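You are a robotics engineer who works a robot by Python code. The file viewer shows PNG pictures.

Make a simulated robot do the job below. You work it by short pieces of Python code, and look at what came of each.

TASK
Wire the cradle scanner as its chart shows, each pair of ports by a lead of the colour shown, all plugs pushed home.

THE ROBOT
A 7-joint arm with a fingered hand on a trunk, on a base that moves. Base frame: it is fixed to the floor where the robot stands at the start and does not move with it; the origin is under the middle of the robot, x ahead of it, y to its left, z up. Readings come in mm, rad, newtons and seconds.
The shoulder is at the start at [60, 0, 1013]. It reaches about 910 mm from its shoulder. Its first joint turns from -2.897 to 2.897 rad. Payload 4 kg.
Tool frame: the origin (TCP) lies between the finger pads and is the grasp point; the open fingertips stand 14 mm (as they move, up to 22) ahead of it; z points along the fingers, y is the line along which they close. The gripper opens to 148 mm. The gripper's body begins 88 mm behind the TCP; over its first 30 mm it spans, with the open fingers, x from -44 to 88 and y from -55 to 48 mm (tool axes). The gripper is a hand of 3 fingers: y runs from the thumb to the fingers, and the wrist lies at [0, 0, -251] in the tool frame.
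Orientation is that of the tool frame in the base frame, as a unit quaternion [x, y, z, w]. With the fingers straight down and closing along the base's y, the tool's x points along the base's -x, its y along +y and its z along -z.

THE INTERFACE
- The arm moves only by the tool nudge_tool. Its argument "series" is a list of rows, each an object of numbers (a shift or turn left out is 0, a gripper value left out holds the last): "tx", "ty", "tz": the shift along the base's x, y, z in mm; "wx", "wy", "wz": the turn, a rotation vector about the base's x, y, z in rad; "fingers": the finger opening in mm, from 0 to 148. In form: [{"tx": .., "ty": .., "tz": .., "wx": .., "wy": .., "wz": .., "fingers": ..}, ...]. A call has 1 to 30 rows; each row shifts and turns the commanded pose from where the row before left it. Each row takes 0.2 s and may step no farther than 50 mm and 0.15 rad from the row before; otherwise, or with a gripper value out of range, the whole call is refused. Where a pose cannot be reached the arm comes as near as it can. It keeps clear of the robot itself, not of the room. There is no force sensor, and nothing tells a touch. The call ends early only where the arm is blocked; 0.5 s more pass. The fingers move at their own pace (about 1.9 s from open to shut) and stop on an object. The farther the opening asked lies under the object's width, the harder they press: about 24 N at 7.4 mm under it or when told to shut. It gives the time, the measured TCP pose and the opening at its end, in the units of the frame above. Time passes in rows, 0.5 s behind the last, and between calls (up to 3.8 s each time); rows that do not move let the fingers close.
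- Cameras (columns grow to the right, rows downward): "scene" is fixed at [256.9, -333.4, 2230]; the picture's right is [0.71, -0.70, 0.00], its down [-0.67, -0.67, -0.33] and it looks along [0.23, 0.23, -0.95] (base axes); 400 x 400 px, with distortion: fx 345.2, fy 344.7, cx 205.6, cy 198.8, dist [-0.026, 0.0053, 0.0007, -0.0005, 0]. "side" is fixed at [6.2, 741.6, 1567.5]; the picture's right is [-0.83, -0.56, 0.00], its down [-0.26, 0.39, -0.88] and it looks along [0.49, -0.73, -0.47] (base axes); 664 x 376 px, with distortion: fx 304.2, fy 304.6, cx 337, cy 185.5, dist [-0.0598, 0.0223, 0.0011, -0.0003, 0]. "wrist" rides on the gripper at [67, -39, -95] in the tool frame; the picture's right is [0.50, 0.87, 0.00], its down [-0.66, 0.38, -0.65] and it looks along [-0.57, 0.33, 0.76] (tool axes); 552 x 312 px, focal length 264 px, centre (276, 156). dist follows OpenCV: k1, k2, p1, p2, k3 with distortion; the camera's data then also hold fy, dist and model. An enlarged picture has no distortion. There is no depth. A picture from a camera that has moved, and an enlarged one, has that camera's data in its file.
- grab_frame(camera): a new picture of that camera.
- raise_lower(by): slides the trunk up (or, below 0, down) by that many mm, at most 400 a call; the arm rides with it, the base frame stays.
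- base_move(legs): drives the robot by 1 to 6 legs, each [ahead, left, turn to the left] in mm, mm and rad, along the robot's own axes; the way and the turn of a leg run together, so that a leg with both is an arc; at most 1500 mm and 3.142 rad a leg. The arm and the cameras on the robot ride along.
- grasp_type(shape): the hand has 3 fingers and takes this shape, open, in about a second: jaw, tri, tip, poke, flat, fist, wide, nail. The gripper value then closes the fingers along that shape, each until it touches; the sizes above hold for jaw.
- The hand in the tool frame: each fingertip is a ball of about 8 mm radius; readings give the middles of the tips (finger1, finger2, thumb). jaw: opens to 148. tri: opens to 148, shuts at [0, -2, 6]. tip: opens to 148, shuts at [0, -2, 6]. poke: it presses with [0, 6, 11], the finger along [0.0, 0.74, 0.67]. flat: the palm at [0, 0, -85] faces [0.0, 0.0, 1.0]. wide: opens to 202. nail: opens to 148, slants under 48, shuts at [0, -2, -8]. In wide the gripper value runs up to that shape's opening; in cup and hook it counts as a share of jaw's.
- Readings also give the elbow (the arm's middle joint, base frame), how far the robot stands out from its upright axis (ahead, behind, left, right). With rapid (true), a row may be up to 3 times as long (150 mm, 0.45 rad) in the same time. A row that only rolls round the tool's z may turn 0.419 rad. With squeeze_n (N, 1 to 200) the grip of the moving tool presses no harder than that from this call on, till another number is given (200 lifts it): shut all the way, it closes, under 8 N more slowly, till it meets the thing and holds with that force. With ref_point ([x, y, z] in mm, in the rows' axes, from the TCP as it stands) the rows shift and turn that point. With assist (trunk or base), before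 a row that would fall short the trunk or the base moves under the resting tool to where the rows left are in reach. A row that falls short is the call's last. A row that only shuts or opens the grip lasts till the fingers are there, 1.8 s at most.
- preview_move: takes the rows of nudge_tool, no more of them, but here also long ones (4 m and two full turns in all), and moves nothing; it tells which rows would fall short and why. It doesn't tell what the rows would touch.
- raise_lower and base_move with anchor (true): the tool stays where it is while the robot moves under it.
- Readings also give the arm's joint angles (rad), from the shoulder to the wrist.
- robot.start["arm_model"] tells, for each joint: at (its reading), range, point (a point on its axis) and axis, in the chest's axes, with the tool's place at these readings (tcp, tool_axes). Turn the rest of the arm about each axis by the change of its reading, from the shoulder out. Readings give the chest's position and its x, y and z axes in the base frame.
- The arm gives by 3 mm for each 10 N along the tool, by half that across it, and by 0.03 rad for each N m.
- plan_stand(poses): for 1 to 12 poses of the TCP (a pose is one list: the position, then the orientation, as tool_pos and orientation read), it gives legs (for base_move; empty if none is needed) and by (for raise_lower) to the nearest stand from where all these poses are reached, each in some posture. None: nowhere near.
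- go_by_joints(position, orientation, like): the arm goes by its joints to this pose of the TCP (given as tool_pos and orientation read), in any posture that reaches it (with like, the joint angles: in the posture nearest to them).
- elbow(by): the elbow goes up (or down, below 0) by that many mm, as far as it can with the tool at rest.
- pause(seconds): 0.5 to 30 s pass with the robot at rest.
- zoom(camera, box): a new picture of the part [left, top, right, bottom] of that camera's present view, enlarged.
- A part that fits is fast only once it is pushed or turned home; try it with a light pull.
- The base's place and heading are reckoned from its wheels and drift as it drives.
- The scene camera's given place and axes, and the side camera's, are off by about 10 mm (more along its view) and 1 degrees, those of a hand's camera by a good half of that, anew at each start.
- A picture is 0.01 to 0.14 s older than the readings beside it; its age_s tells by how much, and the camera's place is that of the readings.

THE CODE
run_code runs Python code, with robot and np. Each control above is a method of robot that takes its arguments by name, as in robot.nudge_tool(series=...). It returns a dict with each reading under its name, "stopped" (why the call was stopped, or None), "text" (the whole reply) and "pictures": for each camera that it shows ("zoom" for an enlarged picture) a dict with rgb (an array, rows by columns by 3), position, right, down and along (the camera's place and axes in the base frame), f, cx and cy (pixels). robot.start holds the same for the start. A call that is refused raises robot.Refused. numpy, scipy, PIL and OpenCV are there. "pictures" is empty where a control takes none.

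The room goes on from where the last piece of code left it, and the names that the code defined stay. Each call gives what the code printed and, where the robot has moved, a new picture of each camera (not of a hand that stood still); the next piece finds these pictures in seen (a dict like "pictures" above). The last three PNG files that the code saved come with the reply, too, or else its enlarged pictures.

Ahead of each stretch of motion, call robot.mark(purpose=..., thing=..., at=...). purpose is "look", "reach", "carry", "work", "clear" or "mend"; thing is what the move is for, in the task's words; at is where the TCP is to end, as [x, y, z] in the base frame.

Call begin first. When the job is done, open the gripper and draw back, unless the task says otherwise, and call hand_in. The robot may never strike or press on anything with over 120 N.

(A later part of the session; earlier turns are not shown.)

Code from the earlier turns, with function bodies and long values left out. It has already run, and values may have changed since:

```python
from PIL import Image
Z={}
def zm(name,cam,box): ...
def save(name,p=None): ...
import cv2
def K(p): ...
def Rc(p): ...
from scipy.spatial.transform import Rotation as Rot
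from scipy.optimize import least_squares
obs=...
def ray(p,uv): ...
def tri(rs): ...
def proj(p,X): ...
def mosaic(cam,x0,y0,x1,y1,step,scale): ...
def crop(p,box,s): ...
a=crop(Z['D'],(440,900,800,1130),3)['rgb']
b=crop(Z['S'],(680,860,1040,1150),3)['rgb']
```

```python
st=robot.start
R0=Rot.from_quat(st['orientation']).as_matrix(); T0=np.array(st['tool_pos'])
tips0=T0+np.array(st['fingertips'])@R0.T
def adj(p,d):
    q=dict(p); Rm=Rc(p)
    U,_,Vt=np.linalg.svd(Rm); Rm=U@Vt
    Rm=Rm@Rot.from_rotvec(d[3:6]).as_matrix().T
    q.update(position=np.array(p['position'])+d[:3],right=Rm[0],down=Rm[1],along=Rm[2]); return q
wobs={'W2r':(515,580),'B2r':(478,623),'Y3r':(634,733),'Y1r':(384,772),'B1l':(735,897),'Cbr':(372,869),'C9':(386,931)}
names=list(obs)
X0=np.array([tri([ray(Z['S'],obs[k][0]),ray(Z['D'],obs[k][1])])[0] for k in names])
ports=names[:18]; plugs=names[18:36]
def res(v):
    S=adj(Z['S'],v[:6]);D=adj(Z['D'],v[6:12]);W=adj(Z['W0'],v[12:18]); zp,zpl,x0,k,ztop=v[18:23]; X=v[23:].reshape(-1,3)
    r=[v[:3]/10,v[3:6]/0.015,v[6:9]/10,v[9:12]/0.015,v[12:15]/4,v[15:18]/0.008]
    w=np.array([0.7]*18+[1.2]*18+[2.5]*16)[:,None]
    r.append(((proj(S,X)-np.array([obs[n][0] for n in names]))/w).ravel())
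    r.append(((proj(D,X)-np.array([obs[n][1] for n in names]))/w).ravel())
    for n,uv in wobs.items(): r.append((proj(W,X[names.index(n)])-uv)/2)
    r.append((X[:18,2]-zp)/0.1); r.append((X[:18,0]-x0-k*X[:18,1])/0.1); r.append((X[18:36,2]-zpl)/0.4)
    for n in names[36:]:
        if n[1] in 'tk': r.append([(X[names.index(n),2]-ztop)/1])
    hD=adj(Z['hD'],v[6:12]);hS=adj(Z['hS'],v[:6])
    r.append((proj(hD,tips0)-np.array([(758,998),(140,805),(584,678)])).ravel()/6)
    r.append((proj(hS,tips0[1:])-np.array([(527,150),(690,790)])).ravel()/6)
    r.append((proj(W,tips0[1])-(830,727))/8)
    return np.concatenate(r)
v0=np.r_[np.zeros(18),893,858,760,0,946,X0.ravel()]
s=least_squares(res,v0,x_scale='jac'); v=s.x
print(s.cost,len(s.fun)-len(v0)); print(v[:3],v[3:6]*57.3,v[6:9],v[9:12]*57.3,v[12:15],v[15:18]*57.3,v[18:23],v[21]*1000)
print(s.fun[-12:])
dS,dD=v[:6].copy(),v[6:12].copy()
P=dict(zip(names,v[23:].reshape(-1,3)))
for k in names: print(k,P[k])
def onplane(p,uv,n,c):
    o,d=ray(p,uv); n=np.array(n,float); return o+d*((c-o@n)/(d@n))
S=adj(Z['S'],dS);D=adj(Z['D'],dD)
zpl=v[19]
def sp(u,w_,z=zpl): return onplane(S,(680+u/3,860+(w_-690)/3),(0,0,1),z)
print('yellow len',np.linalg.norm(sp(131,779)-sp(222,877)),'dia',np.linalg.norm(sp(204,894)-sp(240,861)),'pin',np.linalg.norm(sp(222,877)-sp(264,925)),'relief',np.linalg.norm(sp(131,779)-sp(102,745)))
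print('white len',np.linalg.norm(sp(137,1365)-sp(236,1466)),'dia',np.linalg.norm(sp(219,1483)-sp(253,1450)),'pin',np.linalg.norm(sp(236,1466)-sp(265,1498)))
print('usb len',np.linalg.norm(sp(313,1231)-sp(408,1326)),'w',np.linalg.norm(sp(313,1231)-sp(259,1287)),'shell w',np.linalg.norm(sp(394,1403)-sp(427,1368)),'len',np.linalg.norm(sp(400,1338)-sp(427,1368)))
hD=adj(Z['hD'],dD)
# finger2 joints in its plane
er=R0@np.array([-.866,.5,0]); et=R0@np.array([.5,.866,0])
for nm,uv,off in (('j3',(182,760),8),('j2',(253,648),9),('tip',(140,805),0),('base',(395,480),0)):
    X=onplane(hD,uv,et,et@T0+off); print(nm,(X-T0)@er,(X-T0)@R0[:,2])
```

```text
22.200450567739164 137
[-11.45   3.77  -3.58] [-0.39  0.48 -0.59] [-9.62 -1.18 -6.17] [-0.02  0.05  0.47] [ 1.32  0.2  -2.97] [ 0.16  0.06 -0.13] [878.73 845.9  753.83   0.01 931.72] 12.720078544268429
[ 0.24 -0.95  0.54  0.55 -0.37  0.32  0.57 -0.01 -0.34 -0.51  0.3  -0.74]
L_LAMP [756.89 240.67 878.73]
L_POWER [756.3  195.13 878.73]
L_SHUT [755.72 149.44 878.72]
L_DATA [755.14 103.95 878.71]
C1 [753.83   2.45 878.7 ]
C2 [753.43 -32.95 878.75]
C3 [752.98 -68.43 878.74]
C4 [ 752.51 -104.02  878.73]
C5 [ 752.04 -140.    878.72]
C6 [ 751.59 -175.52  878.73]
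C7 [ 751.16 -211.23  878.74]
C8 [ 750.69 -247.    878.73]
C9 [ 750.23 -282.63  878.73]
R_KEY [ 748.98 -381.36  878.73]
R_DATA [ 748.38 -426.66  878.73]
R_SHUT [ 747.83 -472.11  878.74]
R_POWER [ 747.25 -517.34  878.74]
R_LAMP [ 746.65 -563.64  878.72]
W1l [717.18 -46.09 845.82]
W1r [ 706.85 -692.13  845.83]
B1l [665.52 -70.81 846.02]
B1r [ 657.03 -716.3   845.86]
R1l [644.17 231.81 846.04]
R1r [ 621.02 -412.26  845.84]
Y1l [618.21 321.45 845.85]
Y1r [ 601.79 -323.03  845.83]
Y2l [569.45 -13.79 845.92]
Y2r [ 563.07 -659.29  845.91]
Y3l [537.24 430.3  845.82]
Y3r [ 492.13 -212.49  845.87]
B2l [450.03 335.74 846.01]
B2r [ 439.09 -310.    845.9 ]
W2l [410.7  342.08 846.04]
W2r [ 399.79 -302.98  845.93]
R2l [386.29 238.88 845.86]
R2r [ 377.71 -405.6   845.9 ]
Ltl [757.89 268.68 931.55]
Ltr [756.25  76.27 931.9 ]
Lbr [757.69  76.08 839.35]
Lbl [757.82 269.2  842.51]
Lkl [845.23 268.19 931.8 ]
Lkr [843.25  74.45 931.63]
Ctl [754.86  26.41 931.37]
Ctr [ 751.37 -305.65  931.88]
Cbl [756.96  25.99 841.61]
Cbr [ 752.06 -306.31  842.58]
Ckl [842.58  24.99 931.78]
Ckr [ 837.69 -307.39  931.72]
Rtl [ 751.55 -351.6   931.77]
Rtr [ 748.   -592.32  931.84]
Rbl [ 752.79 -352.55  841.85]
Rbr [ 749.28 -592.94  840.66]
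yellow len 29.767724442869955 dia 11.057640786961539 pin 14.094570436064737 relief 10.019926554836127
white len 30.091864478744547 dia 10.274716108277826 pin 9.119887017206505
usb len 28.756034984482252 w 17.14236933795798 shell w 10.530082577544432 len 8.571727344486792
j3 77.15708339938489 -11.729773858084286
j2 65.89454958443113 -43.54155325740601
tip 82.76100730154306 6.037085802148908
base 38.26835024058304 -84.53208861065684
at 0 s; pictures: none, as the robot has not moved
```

```python
am=st['arm_model']; q0=np.array(am['at']); AP=np.array(am['point']); AX=np.array(am['axis']); AX/=np.linalg.norm(AX,axis=1)[:,None]
QR=np.array(am['range']); TCP0=np.array(am['tcp']); RT0=np.array(am['tool_axes']).T
def fk(q,full=False):
    R=np.eye(3);t=np.zeros(3);pts=[];axs=[]
    for i in range(7):
        p=R@AP[i]+t;a=R@AX[i];pts.append(p);axs.append(a)
        Ri=Rot.from_rotvec(a*(q[i]-q0[i])).as_matrix()
        R=Ri@R;t=Ri@(t-p)+p
    T=R@TCP0+t
    if full: return T,R@RT0,np.array(pts),np.array(axs)
    return T,R@RT0
def ik(q,T,R,it=30):
    q=q.copy()
    for _ in range(it):
        t,r,pts,axs=fk(q,True)
        e=np.r_[(T-t)/300,Rot.from_matrix(R@r.T).as_rotvec()]
        if np.linalg.norm(e)<1e-4: break
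        J=np.vstack([np.cross(axs,t-pts).T/300,axs.T])
        dq=J.T@np.linalg.solve(J@J.T+1e-3*np.eye(6),e)
        q+=dq*min(1,0.3/np.abs(dq).max())
    return q,np.linalg.norm(e)
def ori(psi,beta,top='thumb',roll=0):
    c,s_=np.cos(psi),np.sin(psi);cb,sb=np.cos(beta),np.sin(beta)
    R=np.array([[s_,-c,0],[-cb*c,-cb*s_,-sb],[sb*c,sb*s_,-cb]]).T
    a={'thumb':0,'f1':-2*np.pi/3,'f2':2*np.pi/3}[top]
    return Rot.from_rotvec(np.array([c,s_,0])*roll).as_matrix()@R@Rot.from_rotvec([0,0,a]).as_matrix()
rad=np.radians
def track(q,T,R,n=15):
    t,r=fk(q); w=Rot.from_matrix(R@r.T).as_rotvec()
    for k in range(1,n+1):
        q,e=ik(q,t+(T-t)*k/n,Rot.from_rotvec(w*k/n).as_matrix()@r)
    return q,e
for top in ('thumb','f1'):
  for ch in ([40,-330,1013],[40,-330,850]):
    ch=np.array(ch);print(top,ch)
    q=q0.copy()
    for nm,psi in (('W1r',-90),('R_POWER',0),('W1l',90),('C7',0),('B1r',-90),('R_DATA',0),('B1l',90),('C1',0),('R1r',-90),('R_LAMP',0)):
        T=P[nm]-ch-(np.array([20,0,0]) if psi==0 else 0)
        q,e=track(q,T,ori(rad(psi),rad(45),top))
        print('  ',nm,np.degrees(q).round(0),round(e,3),(fk(q,True)[2][3]+ch).round(0))
print(np.degrees(QR).round(0).T)
```

```text
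thumb [  40 -330 1013]
   W1r [  -1.   74.  -52.   47.    7.   55. -106.] 0.0 [ 431. -353. 1082.]
   R_POWER [  48.   42.   35.   98.  -33.    5. -177.] 0.0 [ 283. -500. 1241.]
   W1l [  15.   85.   81.   51.  -40.   63. -246.] 0.0 [ 434. -383. 1038.]
   C7 [ -32.   37.  -22.  102.  -17.   -1. -144.] 0.0 [ 302. -221. 1262.]
   B1r [  -5.   69.  -55.   65.    9.   43. -111.] 0.0 [ 423. -332. 1114.]
   R_DATA [  25.   35.   16.  104.  -34.   -2. -161.] 0.0 [ 306. -413. 1269.]
   B1l [  28.   85.   84.   74.  -47.   56. -237.] 0.0 [ 414. -454. 1041.]
   C1 [ -44.   49.  -13.   76.  -42.   25. -108.] 0.0 [ 306. -142. 1205.]
   R1r [-34.  52. -36.  87. -21.  56. -69.] 0.0 [ 349. -191. 1196.]
   R_LAMP [  9.  43. -26.  93. -91. -33. -97.] 0.0 [ 347. -386. 1238.]
thumb [  40 -330  850]
   W1r [   6.   65.  -46.   29.    0.   75. -113.] 0.0 [ 410. -392.  971.]
   R_POWER [  35.   25.   18.   87.   18.   27. -215.] 0.0 [ 250. -423. 1139.]
   W1l [   3.   61.   42.   37.    7.   76. -254.] 0.0 [ 408. -319.  991.]
   C7 [ -27.   22.  -16.   92.  -10.   23. -158.] 0.0 [ 247. -266. 1149.]
   B1r [   0.   54.  -48.   55.   -4.   60. -114.] 0.0 [ 386. -358. 1028.]
   R_DATA [  21.   21.   11.   94.   12.   22. -201.] 0.0 [ 244. -378. 1153.]
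   B1l [  15.   49.   47.   65.   11.   64. -258.] 0.0 [ 367. -376. 1053.]
   C1 [ -50.   41.  -26.   63.  -11.   41. -138.] 0.0 [ 271. -151. 1081.]
   R1r [-44.  45. -57.  79.  -9.  70. -90.] 0.0 [ 305. -177. 1072.]
   R_LAMP [  40.   29.   18.   82.   20.   31. -221.] 0.0 [ 255. -445. 1128.]
f1 [  40 -330 1013]
   W1r [   4.   70.  -35.   47.  -14.   55. -217.] 0.0 [ 424. -374. 1101.]
   R_POWER [  51.   44.   40.   98.  -59.    7. -274.] 0.0 [ 278. -515. 1234.]
   W1l [  15.   88.   88.   51.  -49.   65. -363.] 0.0 [ 434. -384. 1022.]
   C7 [ -32.   37.  -23.  102.  -42.   -1. -239.] 0.0 [ 302. -220. 1262.]
   B1r [   1.   63.  -39.   65.  -12.   43. -219.] 0.0 [ 413. -358. 1140.]
   R_DATA [  20.   34.   10.  104.  -63.   -4. -250.] 0.0 [ 308. -400. 1271.]
   B1l [  28.   88.   89.   74.  -53.   59. -354.] 0.0 [ 414. -455. 1023.]
   C1 [ -13.   56.   41.   76.  -90.   49. -210.] 0.0 [ 380. -241. 1181.]
   R1r [   7.   50.   26.   87.  -65.   78. -163.] 0.0 [ 377. -347. 1207.]
   R_LAMP [  38.   41.   15.   93. -123.  -13. -202.] 0.0 [ 300. -475. 1245.]
f1 [  40 -330  850]
   W1r [   9.   63.  -34.   29.  -12.   75. -230.] 0.0 [ 407. -398.  977.]
   R_POWER [  43.   27.   28.   87.    7.   27. -327.] 0.0 [ 244. -441. 1136.]
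   W1l [   5.   63.   53.   37.   -4.   76. -371.] 0.0 [ 412. -328.  983.]
   C7 [ -20.   22.   -7.   92.  -19.   24. -271.] 0.0 [ 250. -281. 1150.]
   B1r [   4.   51.  -37.   55.  -14.   60. -229.] 0.0 [ 378. -371. 1038.]
   R_DATA [  28.   21.   20.   94.    3.   22. -314.] 0.0 [ 242. -390. 1152.]
   B1l [  19.   52.   56.   65.    1.   63. -373.] 0.0 [ 374. -392. 1040.]
   C1 [ -46.   40.  -18.   63.  -20.   42. -254.] 0.0 [ 278. -163. 1085.]
   R1r [ -39.   42.  -48.   79.  -16.   71. -205.] 0.0 [ 304. -197. 1086.]
   R_LAMP [  44.   30.   24.   82.   15.   30. -337.] 0.0 [ 251. -454. 1127.]
[[-164.  -84. -147.    2. -164. -115. -172.]
 [ 164.  118.  147.  147.  164.  115.  172.]]
at 0 s; pictures: none, as the robot has not moved
```

```python
def quat(R): return Rot.from_matrix(R).as_quat().tolist()
B45=rad(45)
def O(psi,beta=45,roll=0): return ori(rad(psi),rad(beta),'f1',rad(roll))
def Gtool(r): return np.array([-0.866*0.5*r,-0.25*r,6.])
for ch in ([51,-300,883],[51,-130,883]):
    ch=np.array(ch);print(ch)
    q=np.radians([9,63,-34,40,-12,70,130.])
    seq=(('W1r',-90),('R_POWER',0),('W1l',115),('C7',0),('B1r',-90),('R_DATA',0),('B1l',90),('C1',0)) if ch[1]<-200 else (('Y2r',-90),('R_SHUT',0),('Y2l',90),('C5',0),('R1r',-90),('C6',0),('R1l',90),('L_LAMP',0),('Y3l',90),('L_SHUT',0),('Y3r',-90),('C3',0),('R2r',-90),('R_LAMP',0),('R2l',90),('C9',0))
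    for nm,psi in seq:
        R=O(psi);T=P[nm]-ch-(np.array([22,0,0]) if psi==0 else 0)-R@Gtool(15.3)
        q,e=track(q,T,R)
        print('  ',nm,np.degrees(q).round(0),round(e,3),(fk(q,True)[2][3]+ch).round(0))
print(onplane(S,(1050,1500),(0,0,1),840),onplane(S,(0,458),(0,0,1),840),onplane(S,(1432,1500),(0,0,1),840))
R=O(-90);T=P['W1r']-R@Gtool(15.3)
print(robot.plan_stand(poses=[list(T)+quat(R),list(P['W1l']-O(115)@Gtool(15.3))+quat(O(115)),list(P['C1']-[22,0,0])+quat(O(0))]))
```

```text
[  51 -300  883]
   W1r [ 10.  62. -34.  35. -12.  68. 130.] 0.0 [ 414. -374. 1014.]
   R_POWER [53. 30. 37. 89.  1. 24. 33.] 0.0 [ 247. -442. 1159.]
   W1l [ -8.  78.  62.  -0. -16. 110. -33.] 0.122 [ 435. -220.  939.]
   C7 [-38.  92.  46. -73. -53.  89.  40.] 0.0 [358. -71. 846.]
   B1r [ 12.  87.  45. -32. -86.  85. 107.] 0.0 [ 446. -347.  877.]
   R_DATA [-15.  86.  57. -72. -48.  92.  16.] 0.0 [ 428. -182.  889.]
   B1l [-27.  84.  65. -47. -27. 118. -26.] 0.0 [ 396. -119.  902.]
   C1 [-52.  88.  46. -50. -67.  80.  69.] 0.0 [296. -17. 870.]
[  51 -130  883]
   Y2r [ 19.  47. -35.  66. -13.  43. 119.] 0.0 [ 356. -239. 1090.]
   R_SHUT [60. 44. 41. 69. -2. 37. 23.] 0.0 [ 256. -337. 1108.]
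   Y2l [ 57.  48.  75.  99.  -2.  57. -21.] 0.0 [ 281. -325. 1101.]
   C5 [  9.  19.  10. 100.  -8.  16.  66.] 0.0 [ 253. -147. 1190.]
   R1r [-17.  41. -45.  83. -19.  52. 143.] 0.0 [ 347.  -84. 1122.]
   C6 [ 19.  20.  16. 100.  -4.  16.  57.] 0.0 [ 252. -167. 1189.]
   R1l [11. 55. 60. 69. -7. 52. -2.] 0.0 [ 396. -153. 1064.]
   L_LAMP [-49.  45. -19.  60. -20.  43. 110.] 0.0 [ 290.   60. 1099.]
   Y3l [-16.  52.  52.  66. -10.  40.  17.] 0.0 [ 372.  -24. 1071.]
   L_SHUT [-46.  34. -22.  78. -20.  32. 106.] 0.0 [ 271.   16. 1143.]
   Y3r [-66.  25. -64. 114. -26.  60. 168.] 0.0 [ 205.    2. 1181.]
   C3 [-15.  20.  -8.  99.  -9.  17.  76.] 0.0 [ 255.  -98. 1188.]
   R2r [-56. -11. -72. 135. -69.  59. 178.] 0.0 [ 111. -192. 1216.]
   R_LAMP [-114.  -72.  -91.   42.  -59.   61.   34.] 0.0 [ 274. -408.  986.]
   R2l [-144.  -53.  -81.  125.  -52.   31.   57.] 0.0 [ 347. -255. 1091.]
   C9 [-113.  -42. -108.   95.  -59.   32.   85.] 0.0 [ 236. -331. 1125.]
[ 358.98 -603.26  840.  ] [353.94 394.4  840.  ] [ 524.88 -771.21  840.  ]
{'stopped': None, 'text': 'legs: [[300.0, -225.0, 0.0]]\nby: -200.0', 'legs': [[300.0, -225.0, 0.0]], 'by': -200.0, 'pictures': {}}
at 0 s; pictures: scene, wrist, side
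```

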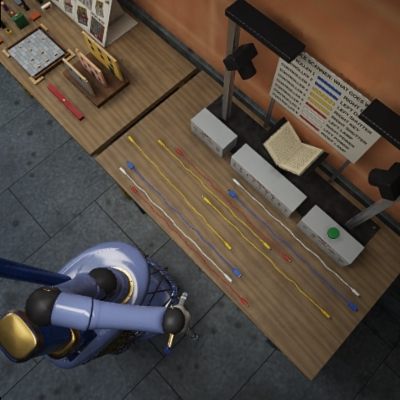

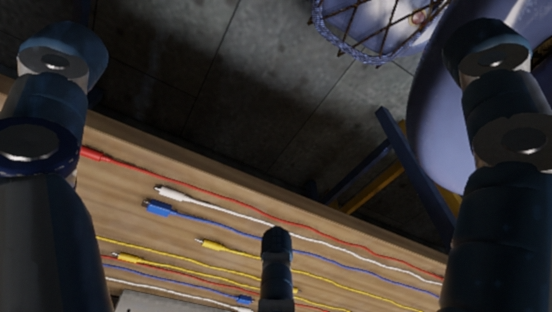

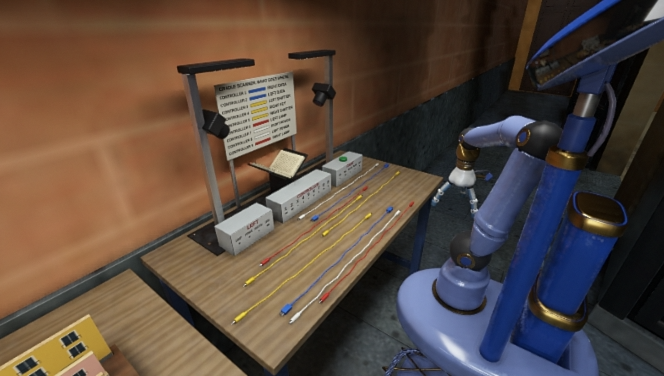

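```python
LAST={}
def upd(r):
    global LAST
    LAST=r
    if r.get('stopped'): print('STOPPED',r['stopped'])
    return r
def cur():
    return np.array(LAST['tool_pos'],float),Rot.from_quat(LAST['orientation']).as_matrix()
def show(r=None):
    r=r or LAST
    print('t',r['clock'],'pos',r['tool_pos'],'w',r['width'],'tips',r['fingertips'],'q',np.degrees(r['joint angles']).round(0),'elbow',r['elbow'],'base',r['robot x, y, heading'],'chest',r['chest position'])
R=O(-82); Tpre=P['W1r']-R@Gtool(15.3)+np.array([-10,35,55])
robot.mark(purpose='reach',thing='white lead, right plug',at=Tpre.tolist())
r=upd(robot.base_move(legs=[[50,-280,0]])); print(r['text'])
```

```text
clock: 2.3
tool_pos: [219.7, -563.8, 987.0]
orientation: [0.003, 1.0, 0.0, 0.0]
width: 147.7
shape: jaw
fingertips: [[70.8, 40.8, 6.1], [-70.8, 41.3, 6.7], [0.1, -82.2, 6.2]]
joint angles: [-0.005, -0.298, -1.026, 2.171, -0.279, 1.143, -2.454]
elbow: [30.9, -314.1, 1341.2]
trunk travel left (down, up): [-448.0, 142.0]
robot x, y, heading: [47.8, -282.1, -0.004]
stands out: [261.0, 316.0, 320.0, 368.0]
chest position: [54.0, -286.8, 1011.8]
chest axes: [[1.0, -0.0053, 0.0], [0.0053, 1.0, 0.0003], [0.0, -0.0003, 1.0]]
at 2 s; pictures: scene, wrist, side
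```

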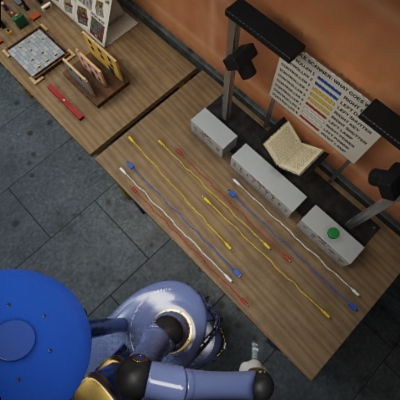

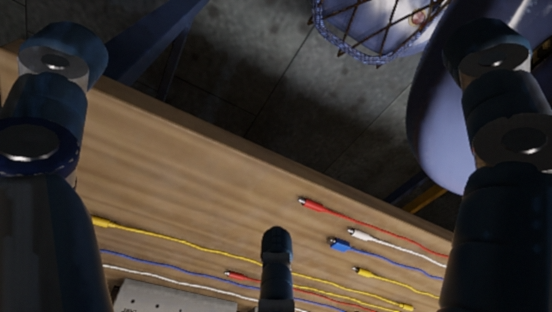

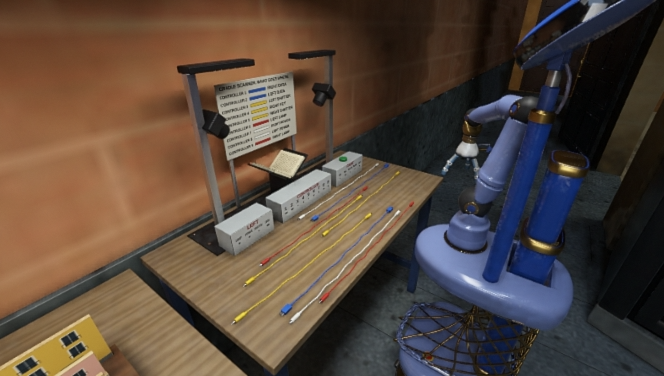

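```python
Z['W1']=mosaic('wrist',60,150,460,312,(184,104),3); save('W1')
Z['S2']=mosaic('scene',200,0,400,240,(130,130),3); save('S2')
Z['D2']=mosaic('side',170,40,370,220,(220,124),3); save('D2')
```

```text
at 2 s; pictures: W1.png, S2.png, D2.png
```

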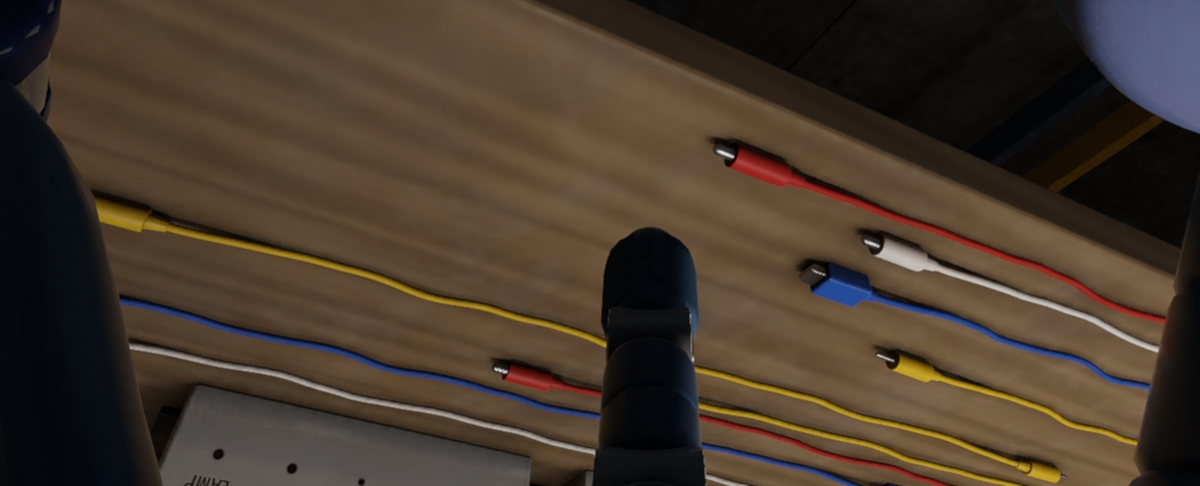

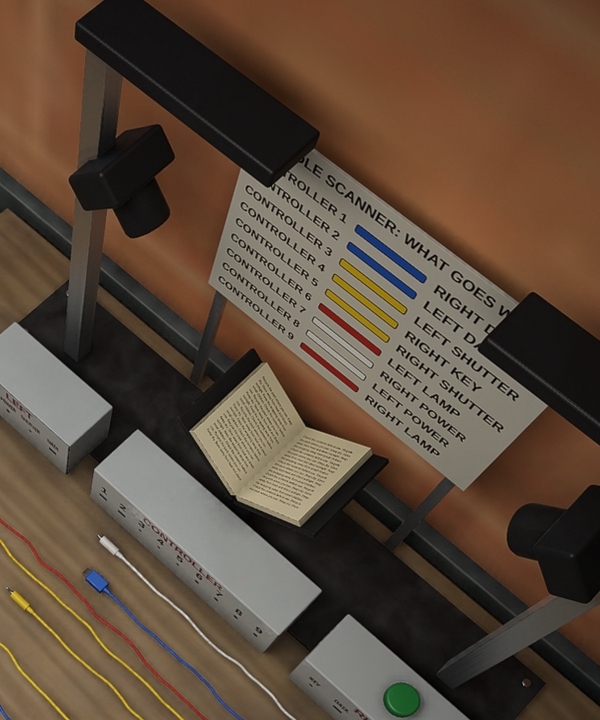

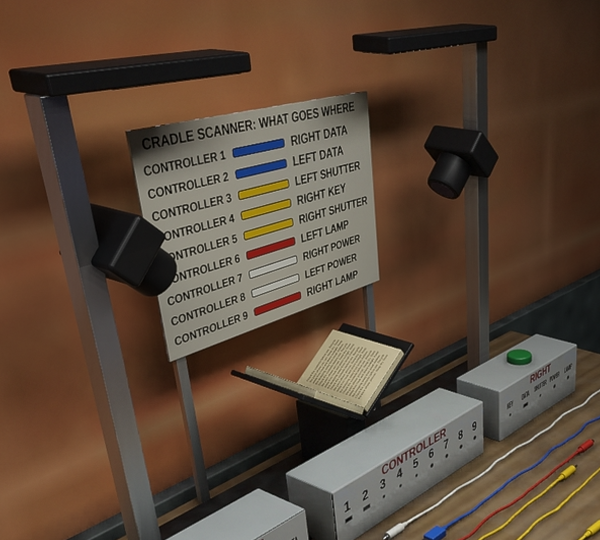

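```python
S2=adj(Z['S2'],dS);D2=adj(Z['D2'],dD)
print('right cam corner',tri([ray(S2,(571,575)),ray(D2,(470,152))]))
print('right lens',tri([ray(S2,(522,530)),ray(D2,(444,185))]))
print('left cam corner',tri([ray(S2,(113,200)),ray(D2,(137,287))]))
print('cradle',tri([ray(S2,(316,535)),ray(D2,(415,345))]),tri([ray(S2,(237,500)),ray(D2,(366,416))]))
print('button',tri([ray(S2,(402,698)),ray(D2,(519,355))]))
w1={'R2r':(759,165),'W2r':(902,254),'B2r':(841,284),'Y3r':(914,367),'R1r':(529,377),'R_LAMP':(218,454),'R_POWER':(292,468),'R_SHUT':(361,482),'Y2l':(1044,472),'Rbr':(197,385),'Rbl':(531,457)}
W=adj(Z['W1'],v[12:18])
for k,uv in w1.items(): print(k,onplane(W,uv,(0,0,1),P[k][2])-P[k])
```

```text
right cam corner (array([ 879.39, -472.63, 1268.53]), [np.float64(10.515121189355174), np.float64(10.515121189355348)])
right lens (array([ 901.45, -417.56, 1227.9 ]), [np.float64(1.2185597574494238), np.float64(1.2185597574491425)])
left cam corner (array([ 899.76,  161.47, 1226.33]), [np.float64(6.0646777744676585), np.float64(6.064677774467369)])
cradle (array([ 846.19, -258.31, 1022.94]), [np.float64(2.2876941541430016), np.float64(2.287694154143088)]) (array([ 850.76, -145.33,  945.76]), [np.float64(1.0621950926589117), np.float64(1.0621950926586594)])
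button (array([ 792.36, -471.14,  943.81]), [np.float64(0.46743498765413627), np.float64(0.4674349876541566)])
R2r [ 4.89 -6.93  0.  ]
W2r [ 6.72 -1.46  0.  ]
B2r [ 6.58 -3.86  0.  ]
Y3r [8.38 0.79 0.  ]
R1r [11.12 -6.23  0.  ]
R_LAMP [ 13.68 -10.48   0.  ]
R_POWER [ 13.55 -10.05   0.  ]
R_SHUT [15.18 -8.59  0.  ]
Y2l [14.32  9.55  0.  ]
Rbr [11.82 -9.23  0.  ]
Rbl [ 8.42 -7.45  0.  ]
at 2 s; pictures: none, as the robot has not moved
```

```python
R=O(-82); Tpre=P['W1r']-R@Gtool(15.3)+np.array([-8,28,75])
ch=np.array(LAST['chest position'])
ql,e=ik(np.radians([10,55,-34,45,-12,68,128.]),Tpre+[0,0,130]-ch,R); print(np.degrees(ql),e)
robot.mark(purpose='reach',thing='white lead, right plug',at=Tpre.tolist())
r=upd(robot.go_by_joints(position=(Tpre+[0,0,130]).tolist(),orientation=quat(R),like=ql.tolist())); show()
Z['W2']=mosaic('wrist',0,0,552,312,(184,104),3); save('W2')
```

```text
[  7.21  49.88 -32.96  45.34 -13.72  64.06 121.23] 1.260459455851908e-05
t 6.7 pos [697.4, -664.8, 1059.5] w 147.7 tips [[70.8, 40.8, 6.1], [-70.8, 41.3, 6.7], [0.1, -82.2, 6.2]] q [  7.  50. -34.  45. -13.  64. 121.] elbow [388.6, -340.1, 1204.0] base [47.8, -281.6, -0.004] chest [54.0, -285.8, 1013.8]
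at 7 s; pictures: scene, wrist, side, W2.png
```

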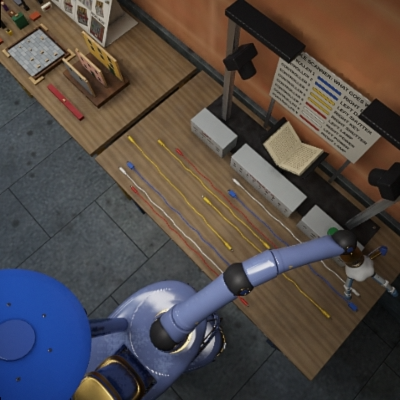

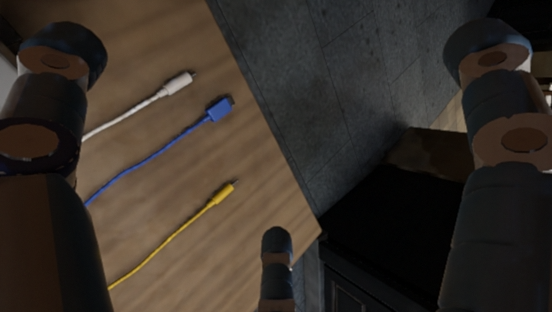

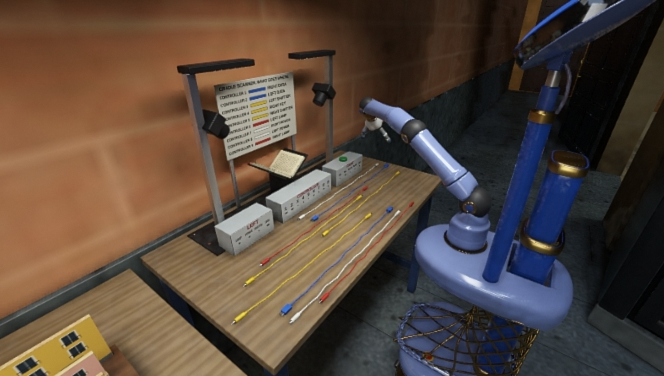

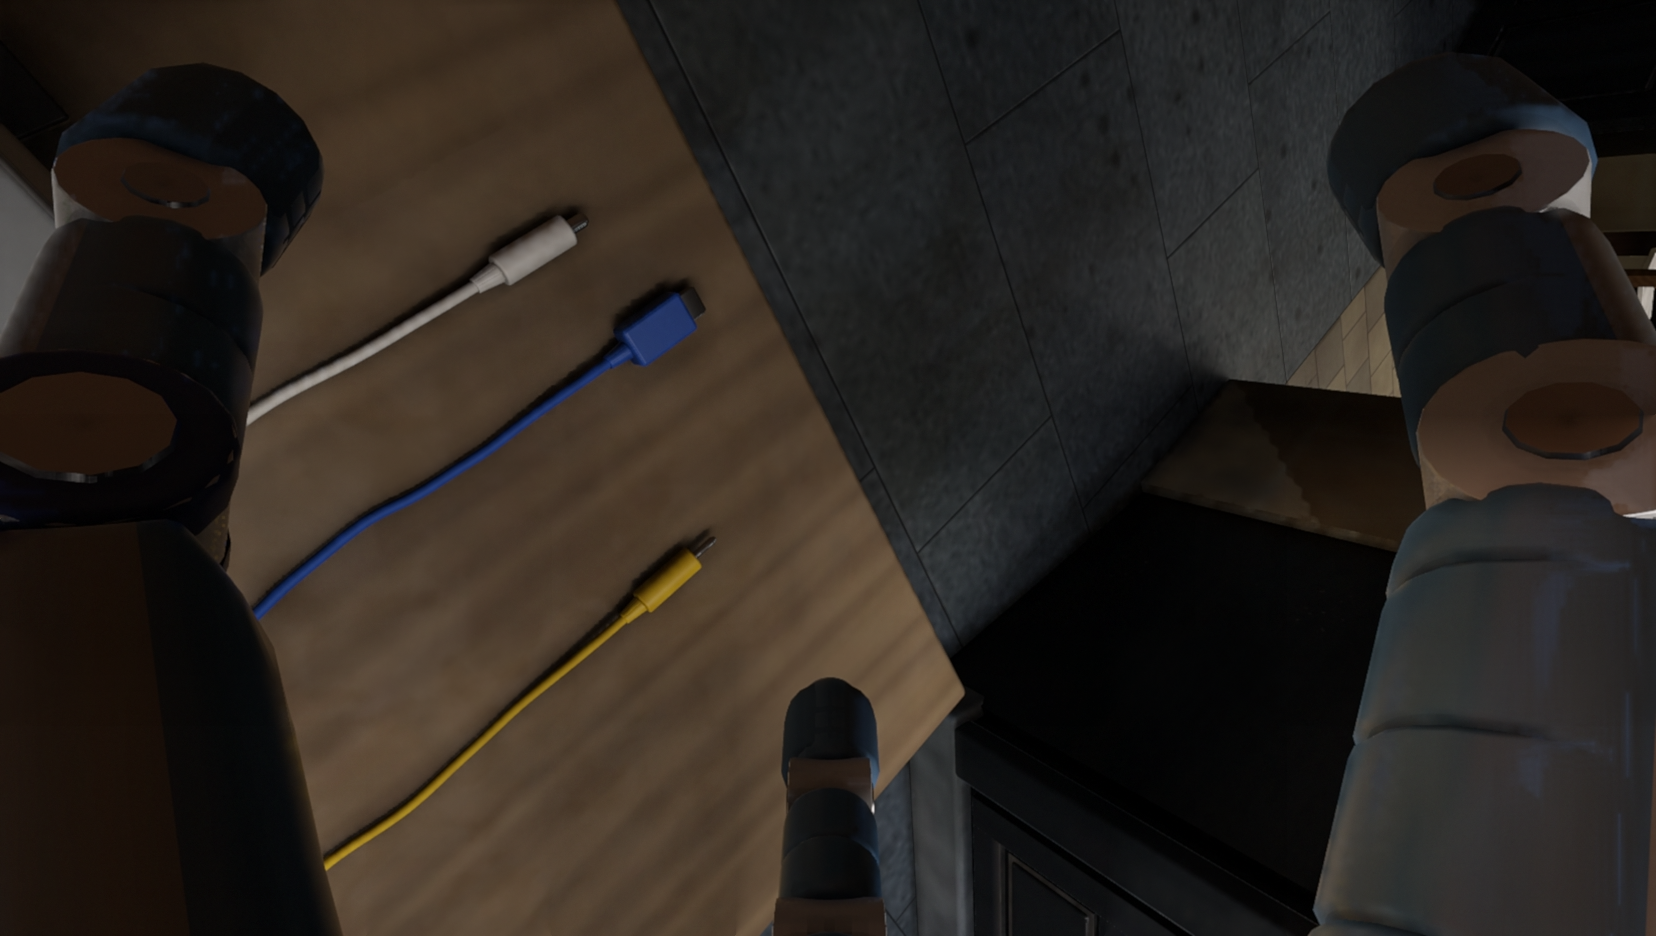

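```python
def camtool(p,r):
    Rt=Rot.from_quat(r['orientation']).as_matrix(); return Rt.T@(np.array(p['position'])-r['tool_pos']), Rc(p)@Rt
print(LAST['orientation'],camtool(Z['W2'],LAST)[0]); np.set_printoptions(precision=4); print(camtool(Z['W2'],LAST)[1]); print(camtool(Z['W0'],st)); np.set_printoptions(precision=2)
Z['W2']['rd']={k:v_ for k,v_ in LAST.items() if k!='pictures'}
W=adj(Z['W2'],np.zeros(6))
for k,uv in {'W1r':(533,250),'B1r':(657,329),'Y2r':(668,581)}.items(): print(k,onplane(W,uv,(0,0,1),P[k][2]),onplane(W,uv,(0,0,1),P[k][2])-P[k])
r=upd(robot.raise_lower(by=-100)); show()
Z['W3']=mosaic('wrist',0,0,368,208,(184,104),3); Z['W3']['rd']=dict(LAST); save('W3')
```

```text
[0.831, -0.405, 0.212, 0.317] [ 68.06 -40.94 -94.88]
[[ 0.5002  0.8658 -0.0002]
 [-0.6564  0.379  -0.6524]
 [-0.5648  0.3266  0.7579]]
(array([ 67.2221, -39.0345, -93.7   ]), array([[ 0.5014,  0.8652,  0.0012],
       [-0.6556,  0.3808, -0.6519],
       [-0.5645,  0.3261,  0.7583]]))
W1r [ 713.4  -704.22  845.83] [  6.55 -12.09   0.  ]
B1r [ 661.77 -729.36  845.86] [  4.74 -13.06   0.  ]
Y2r [ 566.31 -670.44  845.91] [  3.25 -11.15   0.  ]
t 8.5 pos [700.2, -665.0, 961.0] w 147.7 tips [[70.8, 40.8, 6.1], [-70.8, 41.3, 6.7], [0.1, -82.2, 6.2]] q [  7.  50. -34.  45. -13.  64. 120.] elbow [387.6, -338.6, 1105.5] base [47.8, -281.6, -0.004] chest [54.0, -285.0, 914.6]
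at 8 s; pictures: scene, wrist, side, W3.png
```

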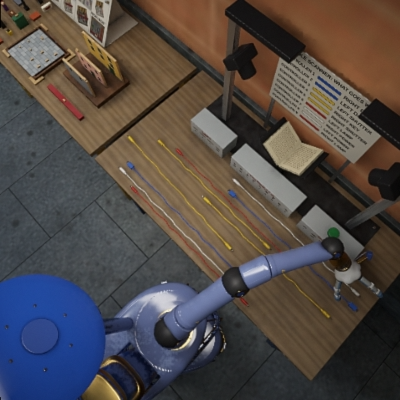

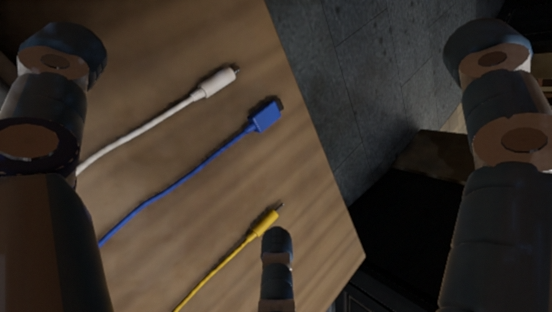

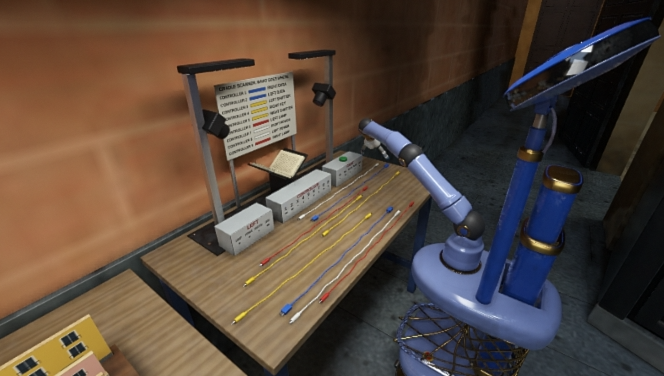

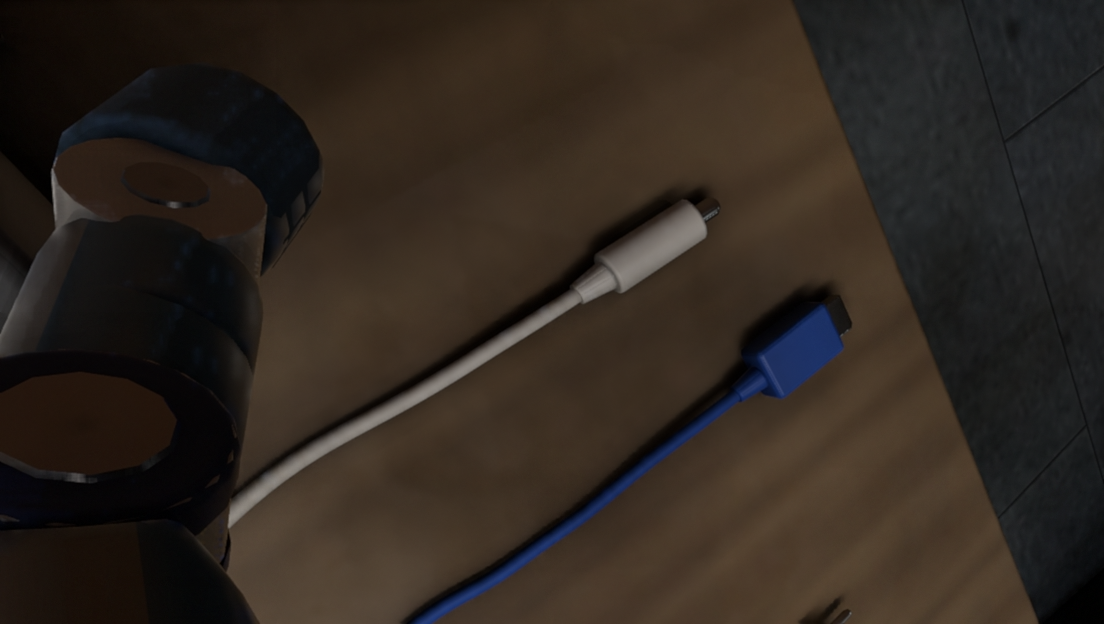

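```python
CT=np.array([67.3,-38.9,-94.6]); 
_r=np.array([0.5,0.866,0]); _a=np.array([-0.5655,0.3265,0.7578]);_a/=np.linalg.norm(_a); _d=np.cross(_a,_r); CR=np.array([_r,_d,_a])
def tool_from_cam(p):
    U,_,Vt=np.linalg.svd(Rc(p)); Rt=(U@Vt).T@CR
    return np.array(p['position'])-Rt@CT,Rt
for k in ('W0','W1','W2','W3'): print(k,tool_from_cam(Z[k])[0])
print('cmd',Tpre+[0,0,130])
W=Z['W3']
a=onplane(W,(607,273),(0,0,1),845.8);b=onplane(W,(697,217),(0,0,1),845.8);print(a,b,np.linalg.norm(a-b),np.degrees(np.arctan2(*(b-a)[1::-1])))
print(tri([ray(Z['W2'],(533,250)),ray(Z['W3'],(652,245))]),tri([ray(Z['W2'],(657,329)),ray(Z['W3'],(795,351))]))
CMD=[Tpre+[0,0,30],O(-82)]
def rows_to(path,vmax=45,wmax=0.14,fingers=None,nmin=1,ease=True):
    # path: list of (T,R); rows along a polyline with rounded timing
    Ts=[CMD[0]]+[np.array(p[0],float) for p in path]; Rs=[CMD[1]]+[p[1] for p in path]
    L=[max(np.linalg.norm(Ts[i+1]-Ts[i])/vmax,Rot.from_matrix(Rs[i+1]@Rs[i].T).magnitude()/wmax,1e-6) for i in range(len(path))]
    cum=np.r_[0,np.cumsum(L)]
    n=max(nmin,int(np.ceil(cum[-1]))+(1 if ease and cum[-1]>1.5 else 0))
    w=np.ones(n)
    if ease and n>=3: w[0]=w[-1]=0.55
    s_=np.cumsum(w)/w.sum()*cum[-1]
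    rows=[];T,R=Ts[0],Rs[0]
    for k,u in enumerate(s_):
        i=min(np.searchsorted(cum,u-1e-9,side='right')-1,len(L)-1); f=(u-cum[i])/L[i]
        Tn=Ts[i]+(Ts[i+1]-Ts[i])*f
        Rn=Rot.from_rotvec(Rot.from_matrix(Rs[i+1]@Rs[i].T).as_rotvec()*f).as_matrix()@Rs[i]
        d=Tn-T; wv=Rot.from_matrix(Rn@R.T).as_rotvec()
        row=dict(tx=float(d[0]),ty=float(d[1]),tz=float(d[2]),wx=float(wv[0]),wy=float(wv[1]),wz=float(wv[2]))
        if fingers is not None and k==0: row['fingers']=float(fingers)
        rows.append(row);T,R=Tn,Rn
    return rows
def run(rows,**kw):
    for i in range(0,len(rows),30):
        part=rows[i:i+30]
        r=upd(robot.nudge_tool(series=part,**kw))
        for w in part:
            CMD[0]=CMD[0]+np.array([w.get('tx',0),w.get('ty',0),w.get('tz',0)])
            CMD[1]=Rot.from_rotvec([w.get('wx',0),w.get('wy',0),w.get('wz',0)]).as_matrix()@CMD[1]
        if r.get('stopped'): print(r['text']); break
    T,R=cur()
    print('cmd',CMD[0],'meas-cmd',T-CMD[0],np.degrees(Rot.from_matrix(R@CMD[1].T).as_rotvec()))
    return r
def wshot(name,box=(0,0,552,312),scale=3):
    step=(184,104) if scale<=3 else (92,52)
    Z[name]=mosaic('wrist',*box,step,scale); Z[name]['rd']={k:v_ for k,v_ in LAST.items() if k!='pictures'}; Z[name]['cmd']=(CMD[0].copy(),CMD[1].copy())
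    print('camTCP-cmd',tool_from_cam(Z[name])[0]-CMD[0],np.degrees(Rot.from_matrix(tool_from_cam(Z[name])[1]@CMD[1].T).as_rotvec()))
    return Z[name]
u=(b-a)/np.linalg.norm(b-a)
R=O(-84); G=a+u*8
T=G-R@Gtool(15.3)+[0,0,32]-u*6
robot.mark(purpose='reach',thing='white lead, right plug',at=T.tolist())
r=run(rows_to([(T,R)],fingers=28,nmin=8)); print(r['text'])
wshot('W4'); save('W4')
Z['hD']=crop(mosaic('side',345,110,410,184,(65,37),6),(0,0,390,444),2.5); save('hD')
Z['hS']=crop(mosaic('scene',320,250,386,316,(66,66),6),(0,0,396,396),2.5); save('hS')
```

```text
W0 [ 167.18 -277.37  987.12]
W1 [ 219.14 -564.57  989.19]
W2 [ 699.49 -664.12 1059.45]
W3 [ 698.9  -664.22  961.9 ]
cmd [ 699.01 -665.29 1060.48]
[ 712.89 -689.78  845.8 ] [ 711.7  -721.68  845.8 ] 31.92106355625438 -92.14220352790105
(array([ 714.55, -701.58,  854.7 ]), [np.float64(0.2332015361914429), np.float64(0.23320153619137343)]) (array([ 663.9 , -726.16,  853.68]), [np.float64(0.493252625990095), np.float64(0.4932526259900496)])
cmd [ 712.94 -692.94  887.45] meas-cmd [-0.94  0.44 -0.85] [0.01 0.11 0.16]
clock: 10.5
tool_pos: [712.0, -692.5, 886.6]
orientation: [0.824, -0.418, 0.208, 0.321]
width: 41.6
shape: jaw
fingertips: [[21.5, 13.8, 5.5], [-22.3, 13.2, 6.3], [-0.5, -32.2, 5.4]]
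joint angles: [0.171, 1.03, -0.588, 0.728, -0.201, 1.051, 2.176]
elbow: [408.3, -359.0, 1061.0]
joints allow a turn about the tool's z of: [0.873, -5.411]
trunk travel left (down, up): [-348.0, 242.0]
robot x, y, heading: [47.8, -281.6, -0.004]
stands out: [753.0, 316.0, 320.0, 438.0]
chest position: [54.1, -284.9, 914.9]
chest axes: [[1.0, -0.0053, -0.0001], [0.0053, 1.0, 0.0], [0.0001, 0.0, 1.0]]
camTCP-cmd [0.35 1.19 1.15] [-0.03  0.22  0.23]
at 11 s; pictures: scene, wrist, side, W4.png, hD.png, hS.png
```

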